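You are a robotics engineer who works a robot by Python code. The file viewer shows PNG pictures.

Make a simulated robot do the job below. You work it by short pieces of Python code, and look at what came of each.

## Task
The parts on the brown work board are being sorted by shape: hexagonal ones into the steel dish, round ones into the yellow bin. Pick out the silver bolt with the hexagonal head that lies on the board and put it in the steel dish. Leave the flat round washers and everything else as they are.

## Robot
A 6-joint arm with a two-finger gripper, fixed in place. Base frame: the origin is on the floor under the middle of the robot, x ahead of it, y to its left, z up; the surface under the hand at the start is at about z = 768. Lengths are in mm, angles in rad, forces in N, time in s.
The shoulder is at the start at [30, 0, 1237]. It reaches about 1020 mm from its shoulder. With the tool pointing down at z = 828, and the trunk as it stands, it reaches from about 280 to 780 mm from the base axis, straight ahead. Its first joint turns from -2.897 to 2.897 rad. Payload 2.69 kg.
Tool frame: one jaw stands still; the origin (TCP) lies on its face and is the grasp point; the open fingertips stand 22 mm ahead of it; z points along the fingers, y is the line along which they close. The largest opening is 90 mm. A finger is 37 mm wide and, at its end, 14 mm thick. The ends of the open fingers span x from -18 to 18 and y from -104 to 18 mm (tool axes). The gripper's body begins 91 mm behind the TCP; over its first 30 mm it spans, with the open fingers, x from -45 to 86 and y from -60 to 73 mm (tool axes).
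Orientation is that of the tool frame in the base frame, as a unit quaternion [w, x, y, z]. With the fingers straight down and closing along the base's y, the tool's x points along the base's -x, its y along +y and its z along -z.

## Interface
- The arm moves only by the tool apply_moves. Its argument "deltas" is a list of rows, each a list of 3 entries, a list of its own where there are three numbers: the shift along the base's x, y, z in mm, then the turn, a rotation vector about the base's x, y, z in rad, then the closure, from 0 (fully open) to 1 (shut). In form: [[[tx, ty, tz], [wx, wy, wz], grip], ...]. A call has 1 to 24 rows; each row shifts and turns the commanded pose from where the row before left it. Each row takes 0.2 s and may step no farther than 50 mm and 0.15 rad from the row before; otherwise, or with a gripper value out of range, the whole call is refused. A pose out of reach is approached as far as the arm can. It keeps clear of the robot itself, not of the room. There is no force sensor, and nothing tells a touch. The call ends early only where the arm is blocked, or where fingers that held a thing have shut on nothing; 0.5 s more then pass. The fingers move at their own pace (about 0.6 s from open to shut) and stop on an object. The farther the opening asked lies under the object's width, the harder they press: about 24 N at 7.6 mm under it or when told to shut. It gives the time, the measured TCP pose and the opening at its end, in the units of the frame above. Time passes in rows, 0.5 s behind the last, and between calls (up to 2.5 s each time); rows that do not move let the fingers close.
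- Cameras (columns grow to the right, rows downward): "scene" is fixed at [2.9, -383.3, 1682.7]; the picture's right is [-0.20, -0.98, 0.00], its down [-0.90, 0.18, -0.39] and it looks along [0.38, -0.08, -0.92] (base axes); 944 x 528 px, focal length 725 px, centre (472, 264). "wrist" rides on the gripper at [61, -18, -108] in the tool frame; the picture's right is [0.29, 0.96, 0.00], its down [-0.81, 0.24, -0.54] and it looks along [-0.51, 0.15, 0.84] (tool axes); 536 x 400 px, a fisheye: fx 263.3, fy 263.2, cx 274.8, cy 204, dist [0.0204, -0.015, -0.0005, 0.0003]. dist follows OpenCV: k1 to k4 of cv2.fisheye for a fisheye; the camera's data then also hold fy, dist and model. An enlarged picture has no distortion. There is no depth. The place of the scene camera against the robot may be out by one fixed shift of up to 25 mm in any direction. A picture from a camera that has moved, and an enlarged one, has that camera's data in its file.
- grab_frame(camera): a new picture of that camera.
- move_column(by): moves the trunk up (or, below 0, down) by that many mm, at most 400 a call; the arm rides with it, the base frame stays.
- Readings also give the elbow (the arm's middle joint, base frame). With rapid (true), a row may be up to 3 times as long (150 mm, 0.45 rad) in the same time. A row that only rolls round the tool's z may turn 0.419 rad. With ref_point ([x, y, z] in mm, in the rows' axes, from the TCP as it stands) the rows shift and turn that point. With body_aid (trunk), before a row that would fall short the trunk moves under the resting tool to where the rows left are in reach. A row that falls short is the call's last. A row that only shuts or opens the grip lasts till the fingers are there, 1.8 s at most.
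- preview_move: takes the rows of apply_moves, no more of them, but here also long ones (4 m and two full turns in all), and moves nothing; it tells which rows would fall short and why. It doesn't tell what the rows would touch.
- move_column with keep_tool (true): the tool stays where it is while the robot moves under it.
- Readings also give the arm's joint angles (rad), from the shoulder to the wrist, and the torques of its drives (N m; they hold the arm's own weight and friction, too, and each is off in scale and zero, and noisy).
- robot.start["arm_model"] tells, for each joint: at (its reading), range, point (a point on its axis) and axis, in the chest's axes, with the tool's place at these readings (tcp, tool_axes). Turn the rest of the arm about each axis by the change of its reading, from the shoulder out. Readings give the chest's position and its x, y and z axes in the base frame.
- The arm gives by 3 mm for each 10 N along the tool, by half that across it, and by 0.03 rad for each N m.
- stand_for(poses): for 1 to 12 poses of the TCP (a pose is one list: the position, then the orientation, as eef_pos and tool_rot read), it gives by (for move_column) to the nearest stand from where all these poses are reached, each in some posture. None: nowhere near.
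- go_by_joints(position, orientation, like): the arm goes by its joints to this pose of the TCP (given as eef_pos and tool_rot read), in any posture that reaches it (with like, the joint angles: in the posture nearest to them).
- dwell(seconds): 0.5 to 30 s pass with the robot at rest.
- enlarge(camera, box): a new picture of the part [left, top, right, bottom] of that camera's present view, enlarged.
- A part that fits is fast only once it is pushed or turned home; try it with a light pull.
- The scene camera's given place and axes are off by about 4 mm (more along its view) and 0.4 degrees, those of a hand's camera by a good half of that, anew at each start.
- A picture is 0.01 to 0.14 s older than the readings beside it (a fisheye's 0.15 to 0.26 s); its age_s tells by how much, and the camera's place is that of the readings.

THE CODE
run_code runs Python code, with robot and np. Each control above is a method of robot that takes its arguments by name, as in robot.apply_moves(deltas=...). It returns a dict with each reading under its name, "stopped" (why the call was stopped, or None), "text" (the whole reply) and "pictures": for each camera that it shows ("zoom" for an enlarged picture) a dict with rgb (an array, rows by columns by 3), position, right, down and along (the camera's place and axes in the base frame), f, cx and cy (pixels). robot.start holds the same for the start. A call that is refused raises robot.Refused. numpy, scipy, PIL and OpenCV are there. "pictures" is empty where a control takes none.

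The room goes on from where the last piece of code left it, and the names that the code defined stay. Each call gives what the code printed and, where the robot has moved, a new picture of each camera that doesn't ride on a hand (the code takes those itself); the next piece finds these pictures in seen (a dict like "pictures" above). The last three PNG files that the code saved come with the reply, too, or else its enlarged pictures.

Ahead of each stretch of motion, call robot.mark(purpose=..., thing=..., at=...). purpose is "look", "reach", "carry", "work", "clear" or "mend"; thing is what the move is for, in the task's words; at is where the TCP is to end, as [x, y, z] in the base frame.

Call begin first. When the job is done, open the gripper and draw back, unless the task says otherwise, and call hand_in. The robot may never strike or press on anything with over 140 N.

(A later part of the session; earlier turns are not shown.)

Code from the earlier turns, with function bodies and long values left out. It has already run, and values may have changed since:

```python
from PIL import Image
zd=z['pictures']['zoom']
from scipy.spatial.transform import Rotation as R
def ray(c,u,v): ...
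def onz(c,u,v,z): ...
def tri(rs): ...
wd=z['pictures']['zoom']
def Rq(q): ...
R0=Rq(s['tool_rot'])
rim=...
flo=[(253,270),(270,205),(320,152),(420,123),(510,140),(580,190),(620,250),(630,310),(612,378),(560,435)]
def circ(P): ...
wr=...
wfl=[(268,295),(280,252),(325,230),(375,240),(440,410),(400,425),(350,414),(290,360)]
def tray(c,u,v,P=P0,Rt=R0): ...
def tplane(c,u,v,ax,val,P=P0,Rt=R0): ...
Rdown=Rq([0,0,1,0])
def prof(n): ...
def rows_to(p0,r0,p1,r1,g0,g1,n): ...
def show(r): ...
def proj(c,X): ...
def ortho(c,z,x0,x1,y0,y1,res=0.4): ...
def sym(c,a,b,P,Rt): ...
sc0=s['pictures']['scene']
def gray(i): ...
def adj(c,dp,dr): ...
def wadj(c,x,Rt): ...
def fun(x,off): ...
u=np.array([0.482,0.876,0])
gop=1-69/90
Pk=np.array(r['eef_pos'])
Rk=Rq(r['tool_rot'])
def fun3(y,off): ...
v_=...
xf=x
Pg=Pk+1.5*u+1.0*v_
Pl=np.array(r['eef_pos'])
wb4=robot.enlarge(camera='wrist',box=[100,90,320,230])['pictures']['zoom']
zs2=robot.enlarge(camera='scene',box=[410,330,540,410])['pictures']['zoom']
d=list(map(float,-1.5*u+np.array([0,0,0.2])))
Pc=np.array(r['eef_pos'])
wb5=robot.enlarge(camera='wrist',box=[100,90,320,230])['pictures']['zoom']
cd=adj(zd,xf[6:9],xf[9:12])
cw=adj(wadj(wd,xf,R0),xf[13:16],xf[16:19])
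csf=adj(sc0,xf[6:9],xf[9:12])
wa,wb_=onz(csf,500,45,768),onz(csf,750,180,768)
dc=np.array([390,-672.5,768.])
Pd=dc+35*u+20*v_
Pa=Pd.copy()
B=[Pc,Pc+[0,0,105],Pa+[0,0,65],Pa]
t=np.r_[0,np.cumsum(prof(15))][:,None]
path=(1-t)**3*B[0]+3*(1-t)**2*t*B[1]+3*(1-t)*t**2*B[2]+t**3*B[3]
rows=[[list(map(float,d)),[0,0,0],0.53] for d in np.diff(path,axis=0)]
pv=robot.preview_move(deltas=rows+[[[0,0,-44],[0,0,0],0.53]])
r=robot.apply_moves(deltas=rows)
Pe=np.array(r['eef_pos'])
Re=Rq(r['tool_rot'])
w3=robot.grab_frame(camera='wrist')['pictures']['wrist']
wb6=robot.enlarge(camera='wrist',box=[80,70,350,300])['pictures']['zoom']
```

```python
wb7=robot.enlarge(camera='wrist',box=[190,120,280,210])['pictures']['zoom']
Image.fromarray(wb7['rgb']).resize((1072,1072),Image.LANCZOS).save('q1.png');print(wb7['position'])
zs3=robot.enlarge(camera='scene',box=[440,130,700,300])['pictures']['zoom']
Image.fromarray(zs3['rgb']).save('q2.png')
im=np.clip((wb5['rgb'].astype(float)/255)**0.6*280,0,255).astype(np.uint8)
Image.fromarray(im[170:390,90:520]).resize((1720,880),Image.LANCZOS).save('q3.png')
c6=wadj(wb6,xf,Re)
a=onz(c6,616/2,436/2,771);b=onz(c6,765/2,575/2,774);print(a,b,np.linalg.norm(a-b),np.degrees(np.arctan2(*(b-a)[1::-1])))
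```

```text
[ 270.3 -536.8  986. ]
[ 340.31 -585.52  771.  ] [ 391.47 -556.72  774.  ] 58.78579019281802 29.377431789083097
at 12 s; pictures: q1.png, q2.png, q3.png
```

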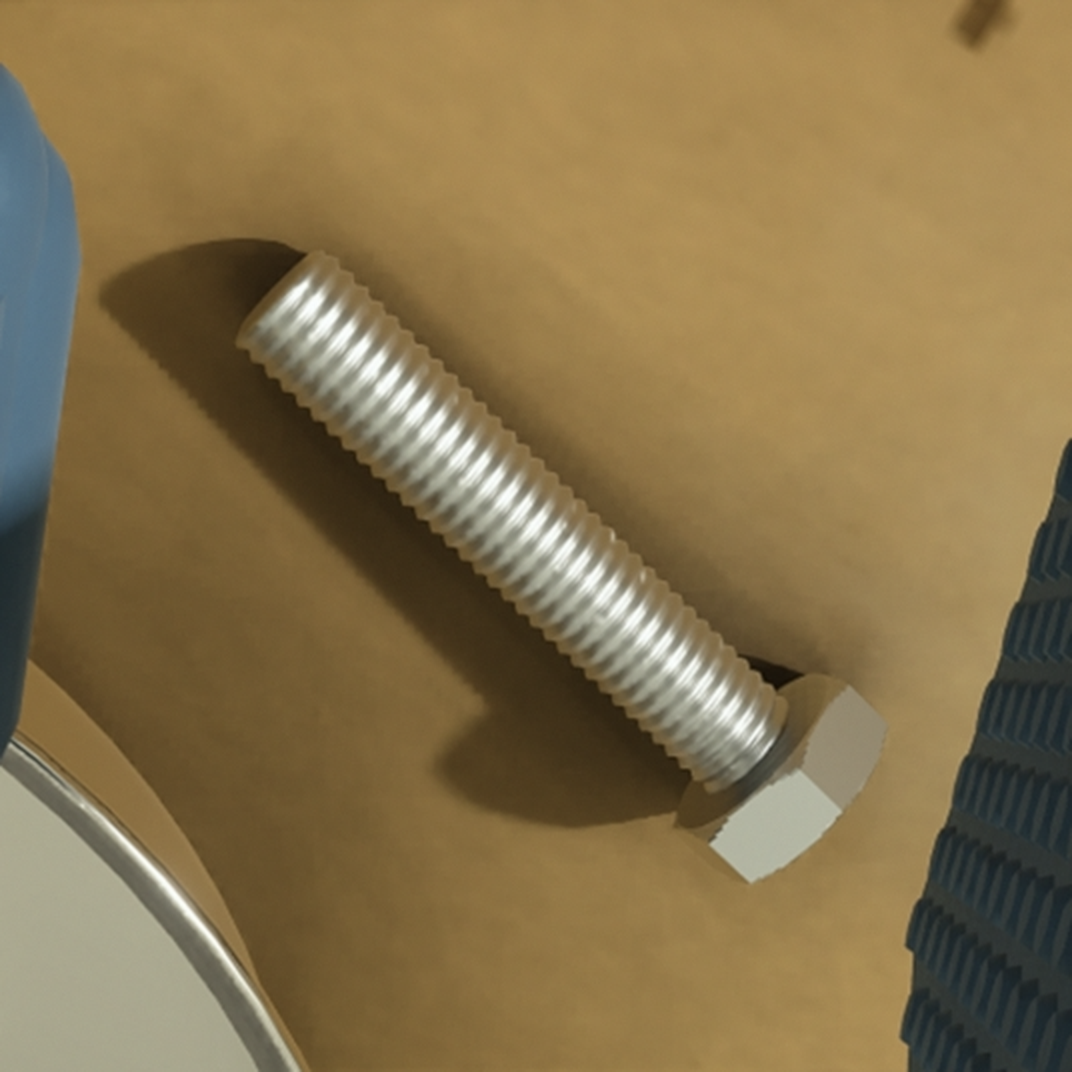

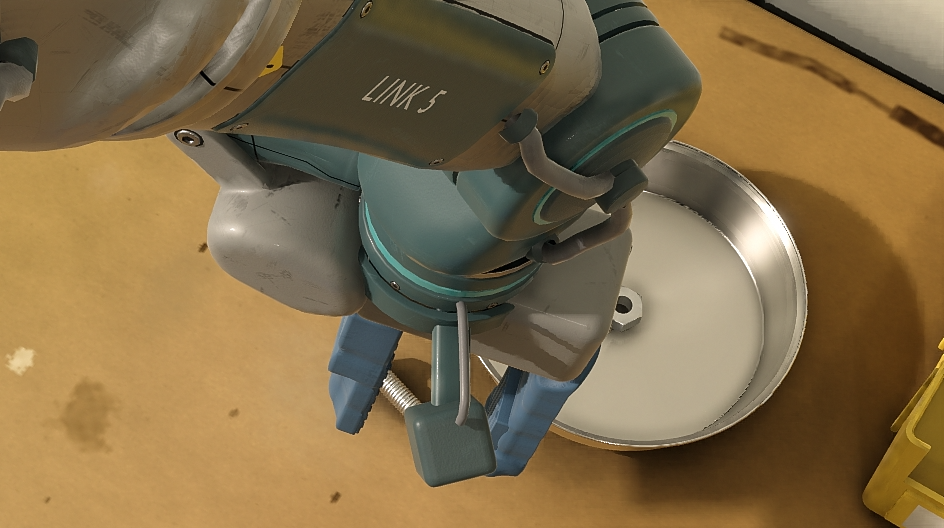

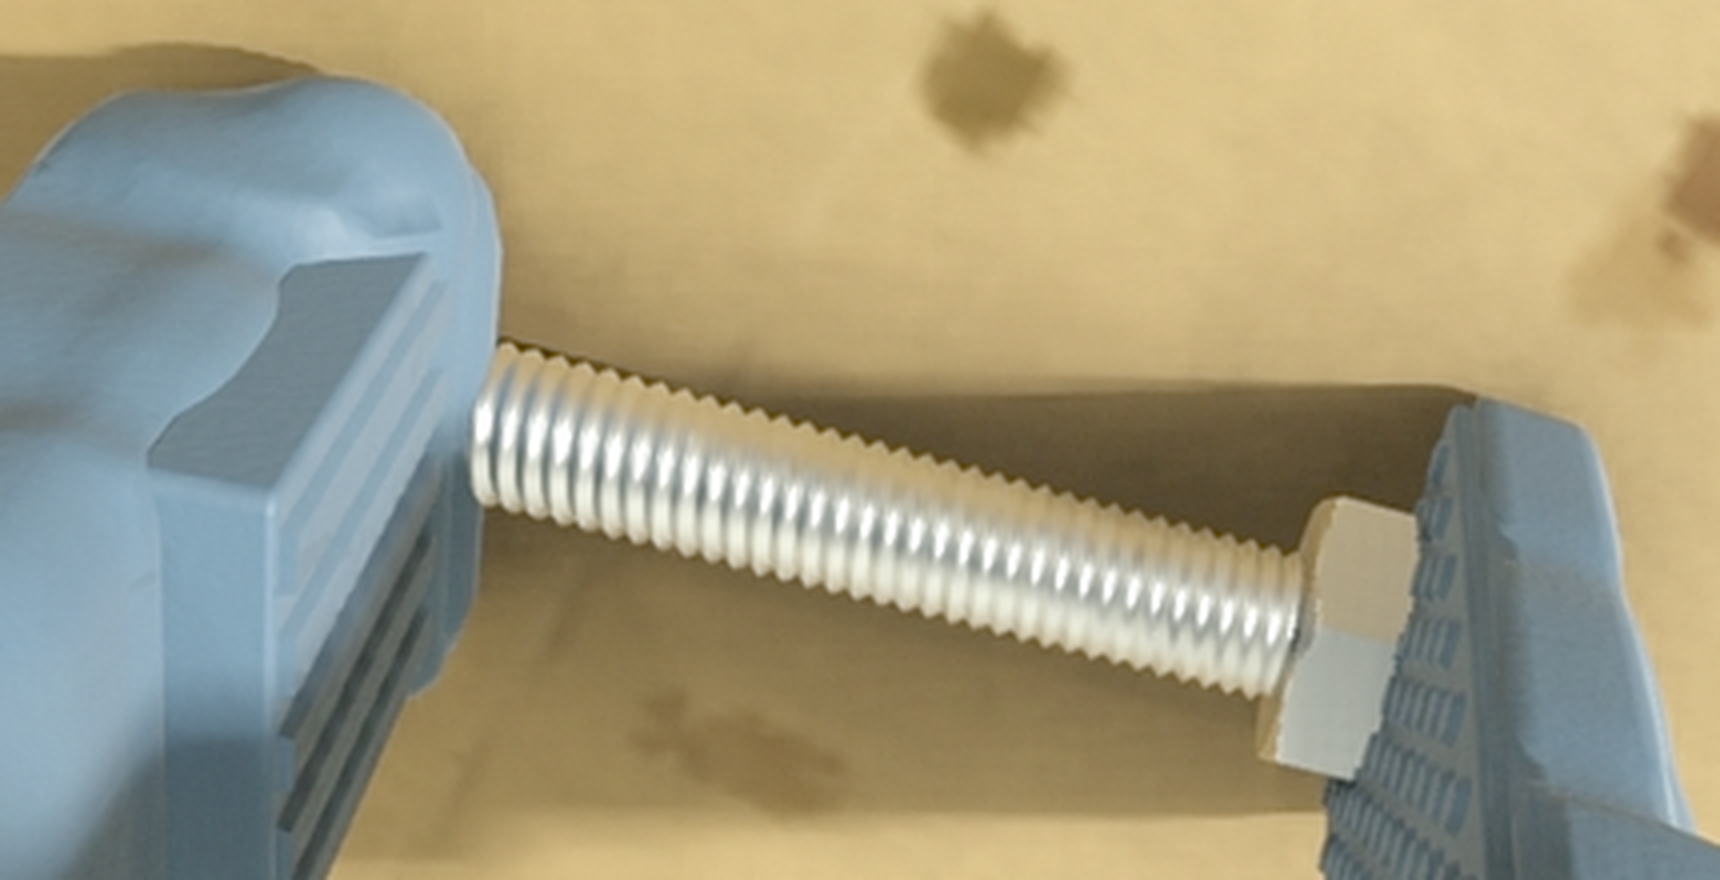

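```python
c7=wadj(wb7,xf,Re)
for zt in (766,768):
    t1=(onz(c7,240/2,343/2,zt+4.8)+onz(c7,322/2,250/2,zt+4.8))/2;n1=(onz(c7,706/2,788/2,zt+7.8)+onz(c7,784/2,697/2,zt+7.8))/2
    h1=(onz(c7,841/2,812/2,zt+16)+onz(c7,752/2,883/2,zt+16))/2
    print(t1,n1,h1,np.linalg.norm(t1-n1),np.degrees(np.arctan2(*(n1-t1)[1::-1])))
ub=np.array([np.cos(np.radians(29.5)),np.sin(np.radians(29.5)),0]);tipb=np.array([340.3,-585.2,772.])
def Rof(yawd,thd): return R.from_rotvec([0,0,np.radians(yawd)])*R.from_rotvec([np.radians(thd),0,0])*Rdown
def rows_path(Ps,Rs,gs): return [[list(map(float,Ps[i+1]-Ps[i])),list(map(float,(Rs[i+1]*Rs[i].inv()).as_rotvec())),float(gs[i+1])] for i in range(len(Ps)-1)]
for yw in (119.5,116,113,-240.5,-237,-234):
  for thd in (1,3,5):
    Pt=tipb-3*ub;Pt[2]=790;tt=np.linspace(0,1,9)
    Rs=[Re]+[Rof(-28.8+(yw+28.8)*k,5.4+(thd-5.4)*k) for k in tt[1:]]
    pv=robot.preview_move(deltas=rows_path([Pe+(Pt-Pe)*k for k in tt],Rs,[0.25]*9));print(yw,thd,pv['text'].replace('\n',' | '))
```

```text
[ 340.32 -585.45  770.8 ] [ 383.79 -561.72  773.8 ] [ 389.66 -559.2   782.  ] 49.61805188214713 28.6258831063697
[ 339.67 -584.99  772.8 ] [ 382.72 -561.48  775.8 ] [ 388.49 -558.97  784.  ] 49.14353428282382 28.637845651556955
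119.5 1 would fall short: row 8 (row 8: joint 6 at its end (1 is at the shoulder); short by 4.0 mm and 0.122 rad; no clear posture reaches the last pose from here; it does with the tool turned by [0.122, -0.227, 0.0] rad about the base axes; with body_aid the robot looks for a place from which the rows are in reach)
119.5 3 would fall short: row 8 (row 8: joint 6 at its end (1 is at the shoulder); short by 2.0 mm and 0.052 rad; no clear posture reaches the last pose from here; it does with the tool turned by [0.122, -0.227, 0.0] rad about the base axes; with body_aid the robot looks for a place from which the rows are in reach)
119.5 5 every row is in reach
116 1 would fall short: row 8 (row 8: joint 6 at its end (1 is at the shoulder); short by 2.0 mm and 0.052 rad; no clear posture reaches the last pose from here; it does with the tool turned by [0.122, -0.227, 0.0] rad about the base axes; with body_aid the robot looks for a place from which the rows are in reach)
116 3 every row is in reach
116 5 every row is in reach
113 1 every row is in reach
113 3 every row is in reach
113 5 every row is in reach
-240.5 1 would fall short: row 8 (row 8: joint 6 at its end (1 is at the shoulder); short by 3.0 mm and 0.122 rad; no clear posture reaches the last pose from here; it does with the tool turned by [0.122, -0.227, 0.0] rad about the base axes; with body_aid the robot looks for a place from which the rows are in reach)
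-240.5 3 would fall short: row 8 (row 8: joint 6 at its end (1 is at the shoulder); short by 5.0 mm and 0.192 rad; no clear posture reaches the last pose from here; it does with the tool turned by [0.122, -0.227, 0.0] rad about the base axes; with body_aid the robot looks for a place from which the rows are in reach)
-240.5 5 would fall short: row 8 (row 8: joint 6 at its end (1 is at the shoulder); short by 6.0 mm and 0.244 rad; another posture of the arm reaches the last pose; with body_aid the robot looks for a place from which the rows are in reach)
-237 1 every row is in reach
-237 3 would fall short: row 8 (row 8: joint 6 at its end (1 is at the shoulder); short by 3.0 mm and 0.087 rad; no clear posture reaches the last pose from here; it does with the tool turned by [0.14, -0.227, 0.0] rad about the base axes; with body_aid the robot looks for a place from which the rows are in reach)
-237 5 would fall short: row 8 (row 8: joint 6 at its end (1 is at the shoulder); short by 5.0 mm and 0.192 rad; no clear posture reaches the last pose from here; it does with the tool turned by [0.14, -0.227, 0.0] rad about the base axes; with body_aid the robot looks for a place from which the rows are in reach)
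-234 1 every row is in reach
-234 3 would fall short: row 8 (row 8: joint 6 at its end (1 is at the shoulder); short by 2.0 mm and 0.052 rad; no clear posture reaches the last pose from here; it does with the tool turned by [0.157, -0.209, 0.0] rad about the base axes; with body_aid the robot looks for a place from which the rows are in reach)
-234 5 would fall short: row 8 (row 8: joint 6 at its end (1 is at the shoulder); short by 3.0 mm and 0.105 rad; no clear posture reaches the last pose from here; it does with the tool turned by [0.157, -0.209, 0.0] rad about the base axes; with body_aid the robot looks for a place from which the rows are in reach)
at 12 s; pictures: scene
```

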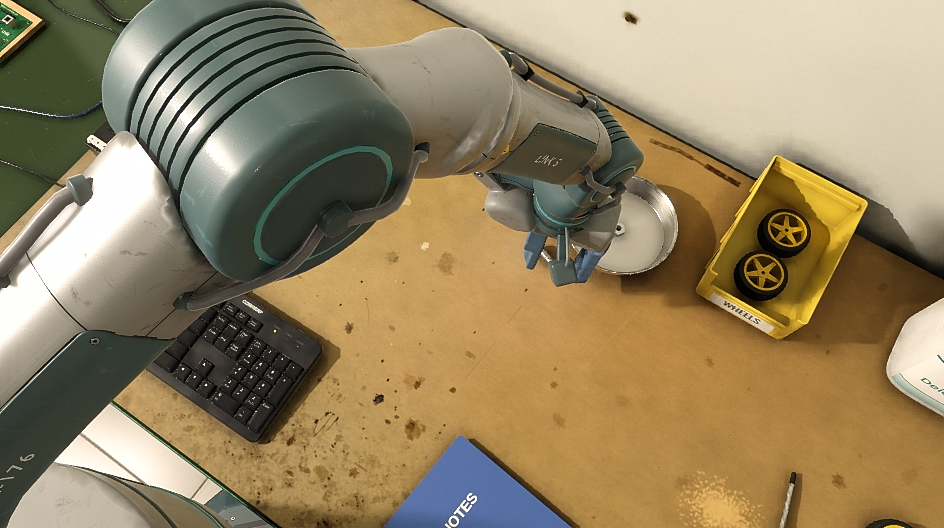

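```python
r6=[(545,557),(600,610),(635,678),(646,740),(626,805),(570,861),(480,897),(400,903),(300,893),(28,630),(50,558),(110,498),(200,464),(280,459)]
f6=[(613,680),(595,745),(540,790),(430,810),(340,795),(180,530),(240,482)]
for h in (796,800,804,808): print(h,circ([onz(c6,a/2,b/2,h) for a,b in r6]),circ([onz(cd,a,b,h) for a,b in rim]))
for h in (766,769,772): print('floor',h,circ([onz(c6,a/2,b/2,h) for a,b in f6]))
ub=np.array([np.cos(np.radians(28.7)),np.sin(np.radians(28.7)),0]);vb=np.array([-ub[1],ub[0],0]);tipb=np.array([340.1,-585.3,771.5])
R3=Rof(116,3);P3=tipb-5*ub+3.5*vb;P3[2]=789.5
print(P3,'dish in tool',R3.inv().apply(np.array([389.5,-671.5,802])-P3),'tip',R3.inv().apply(tipb-P3),'head',R3.inv().apply(tipb+57.2*ub+[0,0,3.3]-P3))
print('washer',onz(csf,534,166,769),onz(csf,465,148,769))
```

```text
796 (array([ 397.03, -679.75]), np.float64(81.11638565268325), np.float64(0.45825162385451135)) (array([ 391.68, -672.55]), np.float64(75.43705912396747), np.float64(0.4348744261564225))
800 (array([ 394.36, -676.69]), np.float64(79.39370432424087), np.float64(0.4485196626756618)) (array([ 389.94, -671.3 ]), np.float64(75.09281363042282), np.float64(0.4328899431556316))
804 (array([ 391.68, -673.64]), np.float64(77.67102299580617), np.float64(0.4387877014967959)) (array([ 388.21, -670.05]), np.float64(74.74856813687391), np.float64(0.4309054601547874))
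808 (array([ 389.01, -670.58]), np.float64(75.94834166736318), np.float64(0.4290557403179367)) (array([ 386.47, -668.8 ]), np.float64(74.40432264333205), np.float64(0.4289209771539715))
floor 766 (array([ 396.79, -678.25]), np.float64(67.74776757571895), np.float64(0.6507760020911536))
floor 769 (array([ 395.07, -676.29]), np.float64(66.81694959796285), np.float64(0.6418346889835223))
floor 772 (array([ 393.34, -674.33]), np.float64(65.88613162020309), np.float64(0.6328933758758509))
[ 334.03 -584.63  789.5 ] dish in tool [102.39 -11.1  -13.1 ] tip [ 3.26 -6.09 17.71] head [  0.57 -62.98  11.42]
washer [ 513.82 -583.71  769.  ] [ 563.28 -492.94  769.  ]
at 12 s; pictures: none, as the robot has not moved
```

```python
wr_=np.r_[0.35,0.75,np.ones(15),0.75,0.35,0.1,0,0];k=np.r_[0,np.cumsum(wr_)/wr_.sum()];n=len(wr_)
ss=lambda t:(lambda c:c*c*(3-2*c))(np.clip(t,0,1))
i=np.arange(n+1)
Ps=[np.r_[(Pe+(P3-Pe)*ss(j/17))[:2],Pe[2]+(814-Pe[2])*ss((j-9)/13)] for j in i]
Rs=[Re]+[Rof(-28.8+144.8*a,5.4-2.4*a) for a in k[1:]]
gs=0.53+(gop-0.53)*ss(i/8)
rows=rows_path(Ps,Rs,gs);print(max(np.linalg.norm(r_[1]) for r_ in rows))
for P_,R_ in zip(Ps,Rs):
    pts_=P_+R_.apply([[a,b,c] for a in(-18,18) for b,c in((0,22),(10,22),(-70,15),(-92,12))])
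    dd=np.linalg.norm(pts_[:,:2]-[386.5,-667.5],axis=1)-75
    print(round(P_[2]),round(np.hypot(np.clip(dd,0,None),np.clip(pts_[:,2]-812,0,None)).min(),1),end='; ')
pv=robot.preview_move(deltas=rows+[[[0,0,-25],[0,0,0],gop]]);print(pv['text'])
assert 'every row' in pv['text']
robot.mark(purpose='mend',thing='fallen silver bolt with the hexagonal head',at=list(map(float,P3)))
r=robot.apply_moves(deltas=rows);show(r)
Pm=np.array(r['eef_pos']);Rm=Rq(r['tool_rot'])
w4=robot.grab_frame(camera='wrist')['pictures']['wrist'];print(w4['position'])
Image.fromarray(w4['rgb']).resize((1072,800),Image.LANCZOS).save('r1.png')
wb8=robot.enlarge(camera='wrist',box=[100,70,320,230])['pictures']['zoom']
Image.fromarray(wb8['rgb']).resize((1072,1072),Image.LANCZOS).save('r2.png')
```

```text
0.14610307820181723
880 48.0; 880 47.3; 880 46.4; 880 46.5; 880 46.7; 880 46.9; 880 47.0; 880 47.2; 880 47.4; 880 47.5; 879 46.6; 876 43.7; 871 39.1; 865 33.4; 858 26.7; 851 19.5; 843 12.2; 836 6.6; 829 5.7; 823 5.4; 818 5.4; 815 5.4; 814 5.4; every row is in reach
t: 16.6
eef_pos: [334.4, -584.5, 813.7]
tool_rot: [0.024, 0.845, -0.534, -0.017]
gripper_width: 67.8
joint angles: [1.072, 1.248, 0.0, 1.241, -0.094, 0.656, -3.011]
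joint torques: [-0.13, -42.04, 0.66, -5.0, -0.04, -0.1, 0.13]
elbow: [220.3, -350.7, 1326.3]
joints allow a turn about the tool's z of: [5.934, 0.0]
trunk travel left (down, up): [-305.0, 235.0]
chest position: [1.9, -4.2, 1236.6]
chest axes: [[1.0, 0.0, -0.0022], [0.0, 1.0, 0.0034], [0.0022, -0.0034, 1.0]]
[ 382.4 -627.5  921.7]
at 17 s; pictures: scene, r1.png, r2.png
```

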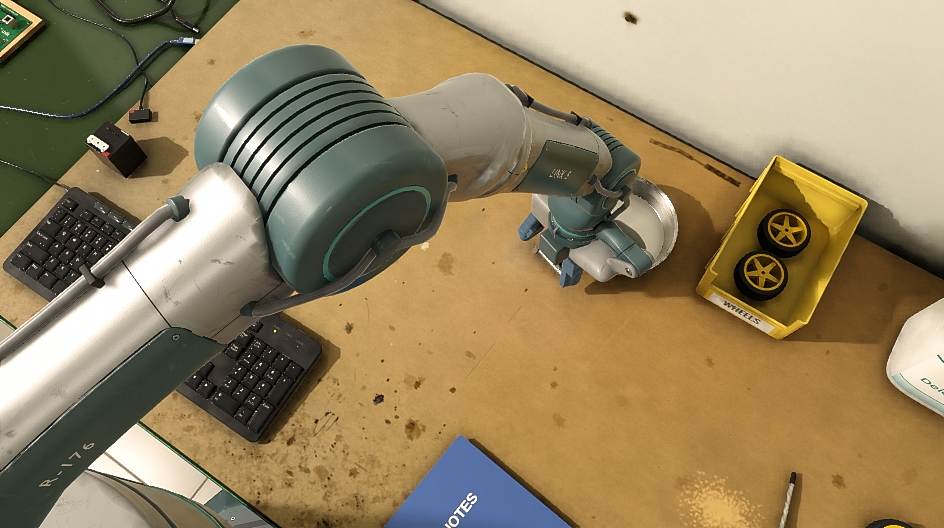

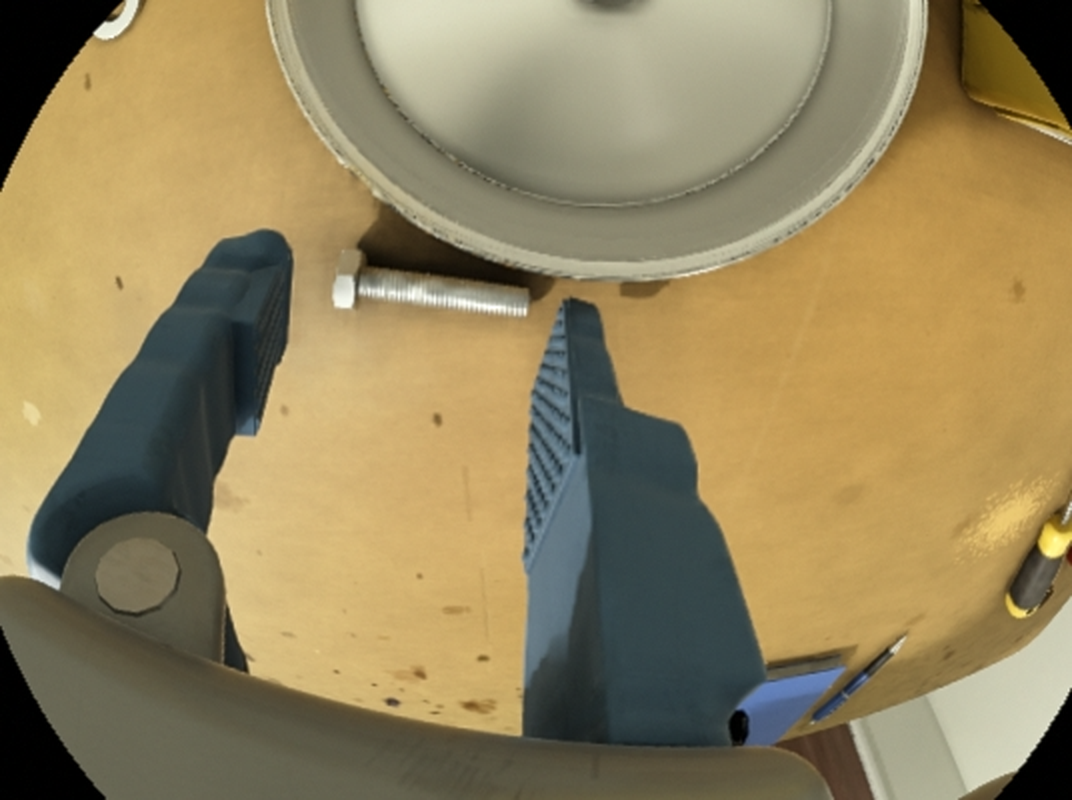

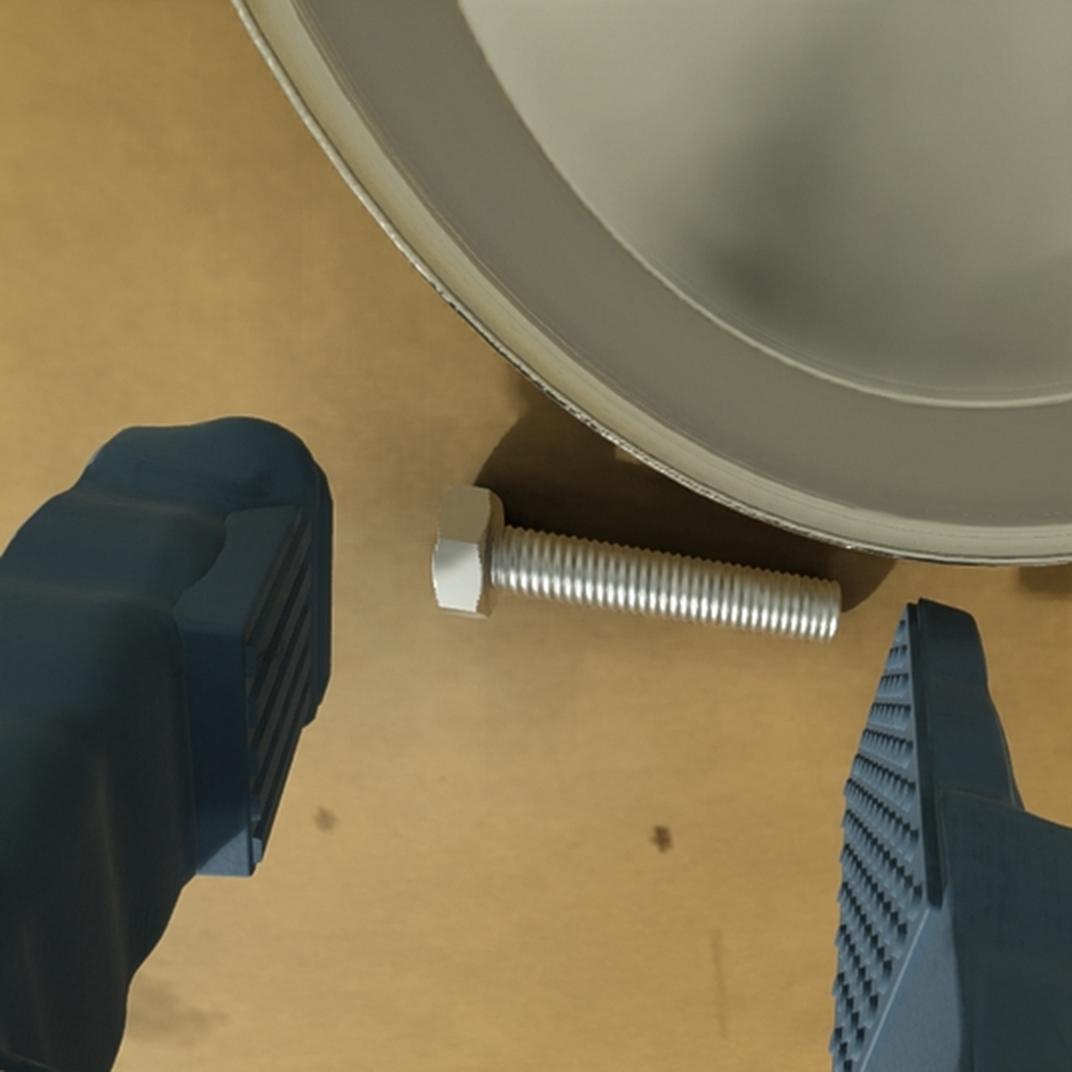

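```python
c8=wadj(wb8,xf,Rm);c4=wadj(w4,xf,Rm)
print('spot',tri([ray(c8,661/2,838/2),ray(c6,808/2,358/2)]),tri([ray(c8,325/2,820/2),ray(c6,953/2,487/2)]))
print('tip',tri([ray(c8,838/2,611/2),ray(c7,281/2,296/2)]))
Pq=Pm.copy();Pq[2]=789.5
for zt in (766,768):
    a=onz(c8,838/2,611/2,zt+4.8);b=onz(c8,440/2,552/2,zt+8.1);print(a,b,np.linalg.norm(a-b),Rm.inv().apply(a-Pq),Rm.inv().apply(b-Pq))
r8=[(232,0),(290,105),(390,238),(500,357),(620,448),(740,513),(870,555),(1000,567)]
r4=[(928,20),(912,105),(870,175),(800,235),(730,267)]
f8=[(459,0),(500,85),(570,185),(660,280),(760,348),(870,389),(990,404)]
f4=[(831,20),(815,90),(770,150),(700,188)]
for h in (800,804,808,812): print(h,circ([onz(c8,a/2,b/2,h) for a,b in r8]+[onz(c4,a/2,b/2,h) for a,b in r4]),circ([onz(c6,a/2,b/2,h) for a,b in r6]))
for h in (768,772,776,780): print('floor',h,circ([onz(c8,a/2,b/2,h) for a,b in f8]+[onz(c4,a/2,b/2,h) for a,b in f4]),circ([onz(c6,a/2,b/2,h) for a,b in f6]))
print(Rm.apply([0,1,0]),Rm.apply([1,0,0]))
```

```text
spot (array([ 333.59, -529.75,  767.15]), [np.float64(0.3655906523439405), np.float64(0.36559065234395655)]) (array([ 380.55, -495.66,  767.49]), [np.float64(0.10543470289375782), np.float64(0.10543470289369539)])
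tip (array([ 339.64, -584.95,  772.72]), [np.float64(0.010865945774128794), np.float64(0.010865945774201512)])
[ 339.11 -584.39  770.8 ] [ 389.23 -554.65  774.1 ] 58.36497144736871 [ 1.98 -5.39 18.41] [ -3.38 -63.13  11.72]
[ 339.67 -584.97  772.8 ] [ 389.12 -555.66  776.1 ] 57.571779872110966 [ 2.74 -5.53 16.39] [ -2.53 -62.48   9.76]
800 (array([ 387.9 , -671.31]), np.float64(80.38874450632518), np.float64(0.17022422218780914)) (array([ 394.36, -676.69]), np.float64(79.39370432424087), np.float64(0.4485196626756618))
804 (array([ 387.68, -669.86]), np.float64(77.70925692473013), np.float64(0.16455037204573617)) (array([ 391.68, -673.64]), np.float64(77.67102299580617), np.float64(0.4387877014967959))
808 (array([ 387.46, -668.41]), np.float64(75.02976934313696), np.float64(0.1588765219036573)) (array([ 389.01, -670.58]), np.float64(75.94834166736318), np.float64(0.4290557403179367))
812 (array([ 387.24, -666.96]), np.float64(72.35028176154387), np.float64(0.1532026717615919)) (array([ 386.33, -667.52]), np.float64(74.2256603389235), np.float64(0.4193237791391104))
floor 768 (array([ 388.39, -672.1 ]), np.float64(68.76771109000487), np.float64(0.43419334532880305)) (array([ 395.64, -676.94]), np.float64(67.1272222572134), np.float64(0.6448151266860733))
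floor 772 (array([ 388.2 , -670.94]), np.float64(66.95810765272223), np.float64(0.4227676666534821)) (array([ 393.34, -674.33]), np.float64(65.88613162020309), np.float64(0.6328933758758509))
floor 776 (array([ 388.01, -669.77]), np.float64(65.14850421543393), np.float64(0.4113419879781277)) (array([ 391.04, -671.72]), np.float64(64.6450409832018), np.float64(0.6209716250656614))
floor 780 (array([ 387.83, -668.61]), np.float64(63.338900778146815), np.float64(0.39991630930278166)) (array([ 388.73, -669.11]), np.float64(63.40395034618665), np.float64(0.6090498742554499))
[-0.9  -0.43  0.06] [ 0.43 -0.9  -0.  ]
at 17 s; pictures: none, as the robot has not moved
```

```python
R4=Rof(117.2,4.3);P4=Pm+2*ub;P4[2]=789.6;gh=1-53.8/90
rows=rows_to(Pm,Rm,P4,R4,gop,gop,4)
d=list(map(float,1.3*ub))
rows+=[[d,[0,0,0],gop],[d,[0,0,0],0.32],[[0,0,0],[0,0,0],gh],[[0,0,0],[0,0,0],gh]]
pv=robot.preview_move(deltas=rows);print(pv['text'])
assert 'every row' in pv['text']
robot.mark(purpose='mend',thing='fallen silver bolt with the hexagonal head',at=list(map(float,P4+2.6*ub)))
r=robot.apply_moves(deltas=rows);show(r)
Pn=np.array(r['eef_pos']);Rn=Rq(r['tool_rot'])
wb9=robot.enlarge(camera='wrist',box=[100,90,320,230])['pictures']['zoom']
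Image.fromarray(wb9['rgb']).resize((1072,1072),Image.LANCZOS).save('s1.png')
zs4=robot.enlarge(camera='scene',box=[490,200,640,310])['pictures']['zoom']
Image.fromarray(zs4['rgb']).save('s2.png')
```

```text
every row is in reach
t: 18.7
eef_pos: [337.7, -581.7, 790.2]
tool_rot: [0.034, 0.855, -0.516, -0.02]
gripper_width: 56.4
joint angles: [1.058, 1.297, 0.0, 1.211, -0.129, 0.635, -3.009]
joint torques: [-0.23, -40.63, 0.68, -4.74, 0.0, 0.13, 0.09]
elbow: [225.9, -347.8, 1311.1]
joints allow a turn about the tool's z of: [5.934, 0.0]
trunk travel left (down, up): [-305.0, 235.0]
chest position: [1.9, -4.0, 1236.6]
chest axes: [[1.0, 0.0, -0.0022], [0.0, 1.0, 0.0033], [0.0022, -0.0033, 1.0]]
at 19 s; pictures: scene, s1.png, s2.png
```

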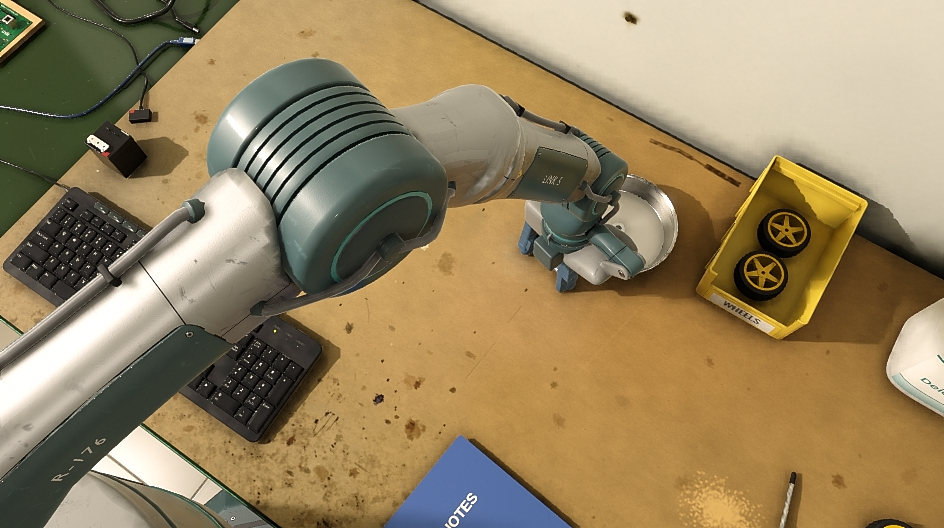

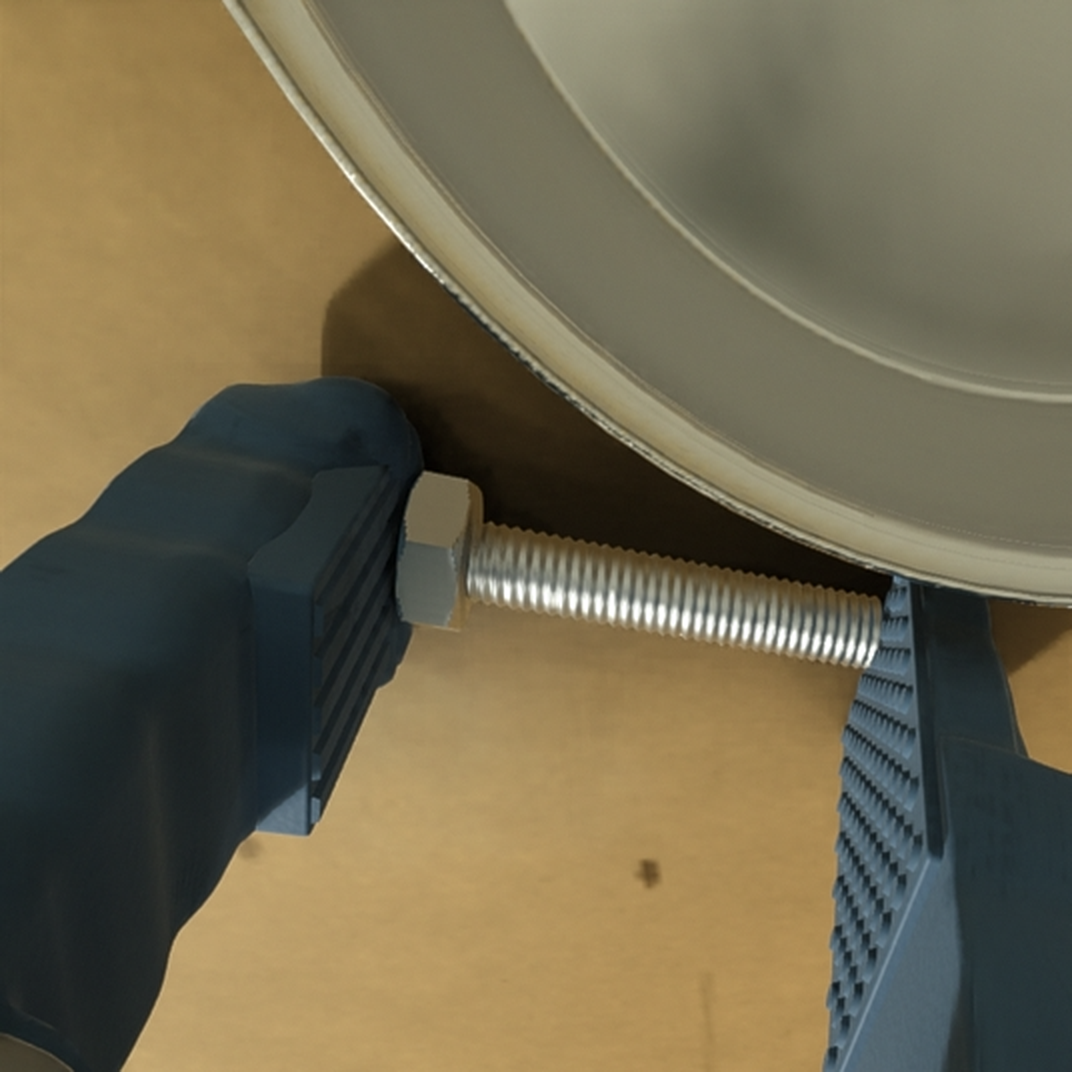

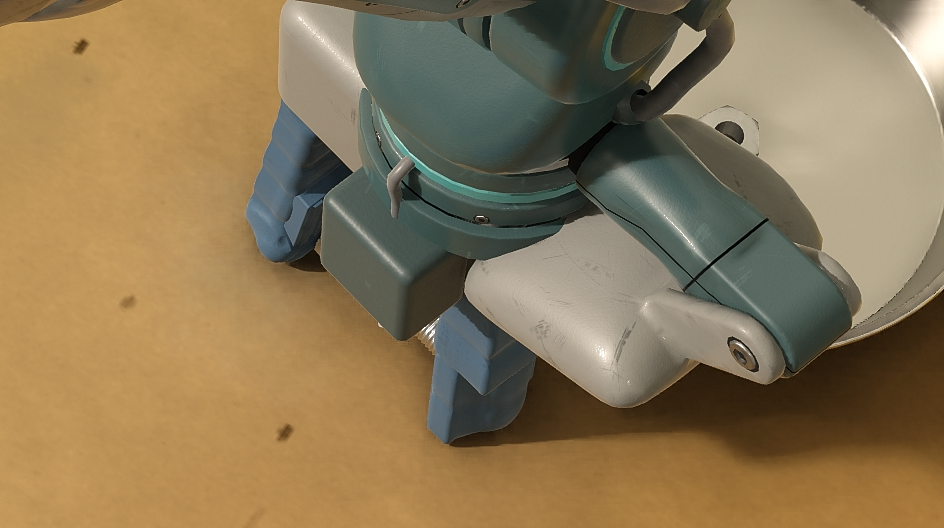

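```python
R5=Rof(110,4.3);dc=np.array([387.8,-669,0]);xh=R5.apply([1,0,0]);yh=R5.apply([0,1,0]);yh[2]=0
P5=dc+35*yh-21*xh;P5[2]=806
n=14;tt=np.arange(n+1)/n
Ps=[np.r_[(Pn+(P5-Pn)*ss((t-0.27)/0.52))[:2],Pn[2]+(850-Pn[2])*ss(t/0.42)+(P5[2]-850)*ss((t-0.62)/0.38)] for t in tt]
dv=(R5*Rn.inv()).as_rotvec();Rs=[R.from_rotvec(dv*ss((t-0.05)/0.65))*Rn for t in tt]
rows=rows_path(Ps,Rs,[gh]*(n+1))
body=np.array([[a,b,c] for a in(-17,0,17) for b,c in [(0,z_) for z_ in range(-30,23,4)]+[(10,22),(14,10),(-57,12),(-64,18),(-74,5),(-72,-10)]])
ang=np.linspace(0,2*np.pi,200);rimP=np.c_[387.5+75*np.cos(ang),-668.5+75*np.sin(ang),np.full(200,809)]
for P_,R_ in zip(Ps,Rs): print(P_,round(np.linalg.norm((P_+R_.apply(body))[:,None]-rimP,axis=2).min(),1))
pv=robot.preview_move(deltas=rows);print(pv['text'])
assert 'every row' in pv['text']
robot.mark(purpose='carry',thing='silver bolt into the steel dish',at=[float(P5[0]),float(P5[1]),802.])
r=robot.apply_moves(deltas=rows);show(r)
Po=np.array(r['eef_pos']);Ro=Rq(r['tool_rot'])
w5=robot.grab_frame(camera='wrist')['pictures']['wrist'];print(w5['position'])
Image.fromarray(w5['rgb']).resize((1072,800),Image.LANCZOS).save('t1.png')
wb10=robot.enlarge(camera='wrist',box=[100,90,320,230])['pictures']['zoom']
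Image.fromarray(wb10['rgb']).resize((1072,1072),Image.LANCZOS).save('t2.png')
```

```text
[ 337.7 -581.7  790.2] 8.1
[ 337.7 -581.7  794.8] 8.1
[ 337.7  -581.7   806.25] 8.2
[ 337.7  -581.7   821.02] 8.4
[ 337.73 -581.91  835.57] 9.4
[ 338.46 -587.65  846.38] 15.8
[ 339.95 -599.37  850.  ] 18.7
[ 341.89 -614.6   850.  ] 18.5
[ 343.96 -630.87  850.  ] 18.3
[ 345.85 -645.71  849.54] 20.6
[ 347.24 -656.64  843.22] 18.6
[ 347.82 -661.19  832.2 ] 15.5
[ 347.82 -661.2   819.98] 13.1
[ 347.82 -661.2   810.08] 15.1
[ 347.82 -661.2   806.  ] 17.6
every row is in reach
t: 22.6
eef_pos: [347.1, -662.6, 804.9]
tool_rot: [0.028, 0.817, -0.575, -0.017]
gripper_width: 56.4
joint angles: [1.101, 1.468, 0.0, 0.745, -0.082, 0.932, -2.967]
joint torques: [-0.2, -44.87, 0.68, -6.76, -0.04, 0.15, 0.09]
elbow: [214.7, -360.1, 1242.3]
joints allow a turn about the tool's z of: [5.934, 0.0]
trunk travel left (down, up): [-305.0, 235.0]
chest position: [1.9, -4.5, 1236.6]
chest axes: [[1.0, 0.0, -0.0022], [0.0, 1.0, 0.0036], [0.0022, -0.0036, 1.0]]
[ 392.1 -710.4  912.8]
at 23 s; pictures: scene, t1.png, t2.png
```

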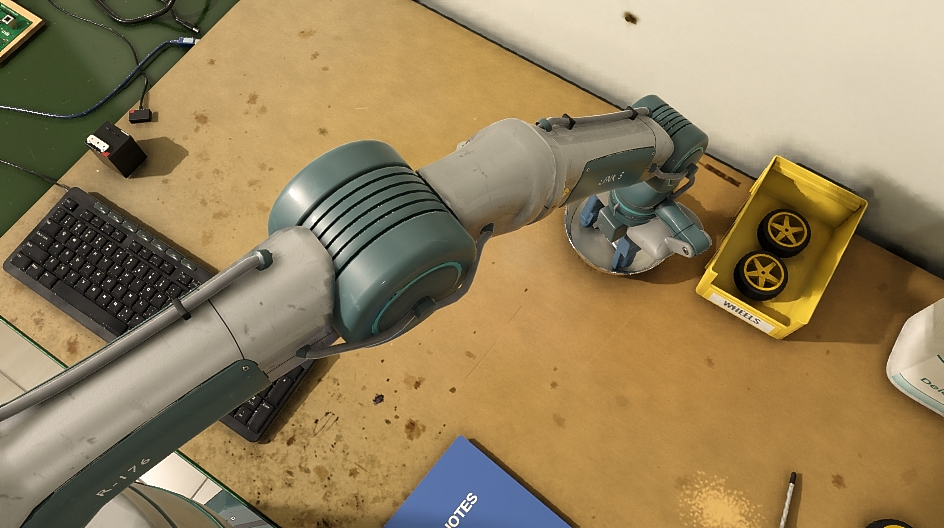

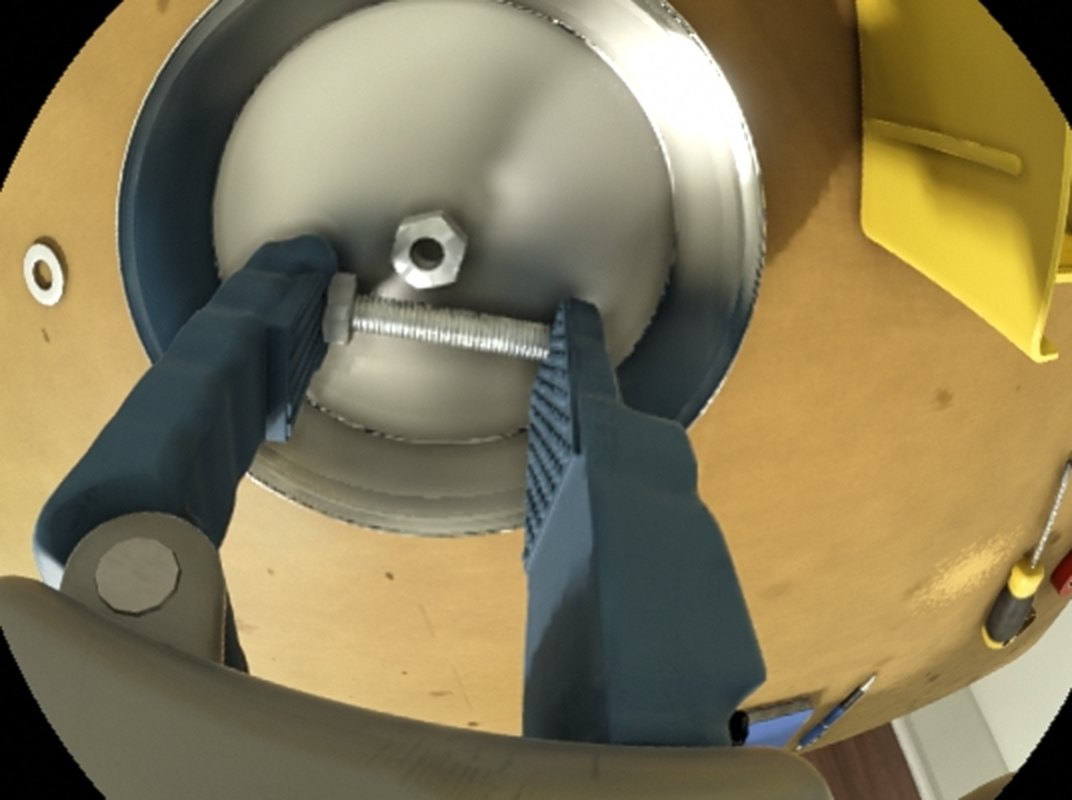

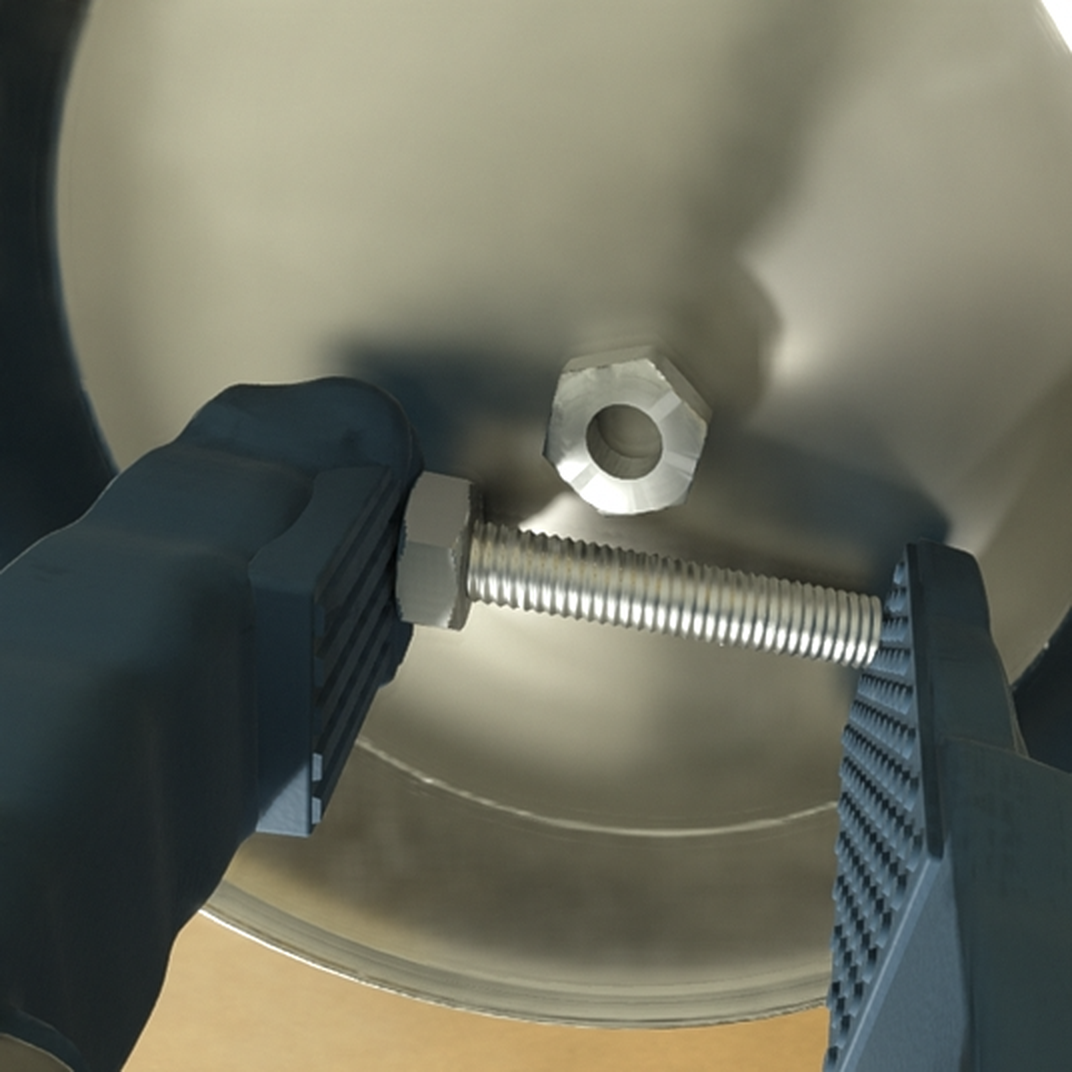

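```python
c10=wadj(wb10,xf,Ro);c5=wadj(w5,xf,Ro)
print(tri([ray(c10,624/2,441/2),ray(cd,445,276)]),tri([ray(c10,624/2,441/2),ray(cw,357,337)]))
zt=tri([ray(c10,624/2,441/2),ray(cd,445,276),ray(cw,357,337)])[0][2]
print('top',zt,'AC',np.linalg.norm(onz(c10,547/2,455/2,zt)-onz(c10,708/2,420/2,zt)))
A=onz(cd,446,301,zt);p,d=ray(cd,444,311);t=np.dot(A[:2]-p[:2],d[:2])/np.dot(d[:2],d[:2]);print('nut foot',p+t*d,A)
f5=[(213,210),(232,130),(290,50),(370,3),(540,15),(620,80),(665,160),(675,240),(650,320)];f10=[(360,740),(500,803),(670,833),(820,808)]
for h in (770,774,778,782): print(h,circ([onz(c5,a/2,b/2,h) for a,b in f5]+[onz(c10,a/2,b/2,h) for a,b in f10]))
```

```text
(array([ 387.12, -669.26,  786.85]), [np.float64(0.1684272056331504), np.float64(0.16842720563317531)]) (array([ 386.75, -669.47,  786.89]), [np.float64(0.2552637601277817), np.float64(0.2552637601278984)])
top 787.0106070855345 AC 19.343756944045975
nut foot [ 377.91 -667.47  779.74] [ 378.3  -666.93  787.01]
770 (array([ 386.94, -667.02]), np.float64(67.36922873169651), np.float64(0.45853100235667943))
774 (array([ 387.05, -668.26]), np.float64(65.45956853601903), np.float64(0.4455334006300719))
778 (array([ 387.16, -669.49]), np.float64(63.54990834034429), np.float64(0.43253579890344596))
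782 (array([ 387.28, -670.73]), np.float64(61.64024814466924), np.float64(0.4195381971768434))
at 23 s; pictures: none, as the robot has not moved
```

```python
Pp=Po+[0,0,-3.3];gr=1-66/90
down=[[[0,0,-2.0],[0,0,0],gh],[[0,0,-1.3],[0,0,0],gh]]
Pq=Pp+1.5*yh;Pend=np.array([310,-540,950.])
B=[Pq,Pq+[0,0,110],Pq+[-8,25,148],Pend];t=np.r_[0,np.cumsum(prof(10))][:,None]
path=(1-t)**3*B[0]+3*(1-t)**2*t*B[1]+3*(1-t)*t**2*B[2]+t**3*B[3]
gs=gr*(1-ss((path[:,2]-875)/70))
rows=[[[0,0,0],[0,0,0],gr],[list(map(float,1.5*yh)),[0,0,0],gr]]+[[list(map(float,d)),[0,0,0],float(g_)] for d,g_ in zip(np.diff(path,axis=0),gs[1:])]
print(np.c_[path,gs])
pv=robot.preview_move(deltas=down+rows);print(pv['text'])
assert 'every row' in pv['text']
robot.mark(purpose='carry',thing='silver bolt into the steel dish',at=list(map(float,Pp)))
r=robot.apply_moves(deltas=down);print(r['eef_pos'],r['gripper_width'],r['stopped'])
robot.mark(purpose='clear',thing='silver bolt in the steel dish',at=list(map(float,Pend)))
r=robot.apply_moves(deltas=rows);show(r)
Image.fromarray(robot.enlarge(camera='scene',box=[545,160,705,290])['pictures']['zoom']['rgb']).save('u1.png')
Image.fromarray(robot.grab_frame(camera='wrist')['pictures']['wrist']['rgb']).resize((1072,800),Image.LANCZOS).save('u2.png')
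```

```text
[[ 345.69 -663.11  801.6     0.27]
 [ 345.65 -662.97  815.21    0.27]
 [ 345.31 -661.88  839.04    0.27]
 [ 344.25 -658.44  867.15    0.27]
 [ 342.   -651.03  894.31    0.22]
 [ 338.23 -638.35  916.9     0.09]
 [ 332.87 -620.03  933.19    0.02]
 [ 326.29 -597.24  943.17    0.  ]
 [ 319.36 -573.02  948.08    0.  ]
 [ 313.42 -552.09  949.74    0.  ]
 [ 310.   -540.    950.      0.  ]]
every row is in reach
[348.5, -662.6, 803.6] 56.4 None
t: 26.2
eef_pos: [309.9, -538.4, 952.4]
tool_rot: [0.028, 0.818, -0.574, -0.019]
gripper_width: 88.2
joint angles: [1.065, 0.892, 0.0, 1.576, -0.106, 0.682, -2.901]
joint torques: [0.32, -36.8, 0.62, -5.39, 0.06, 0.1, 0.06]
elbow: [195.5, -298.5, 1463.4]
joints allow a turn about the tool's z of: [5.934, 0.0]
trunk travel left (down, up): [-305.0, 235.0]
chest position: [3.2, -3.4, 1237.1]
chest axes: [[1.0, 0.0, -0.0021], [0.0, 1.0, 0.0029], [0.0021, -0.0029, 1.0]]
at 26 s; pictures: scene, u1.png, u2.png
```

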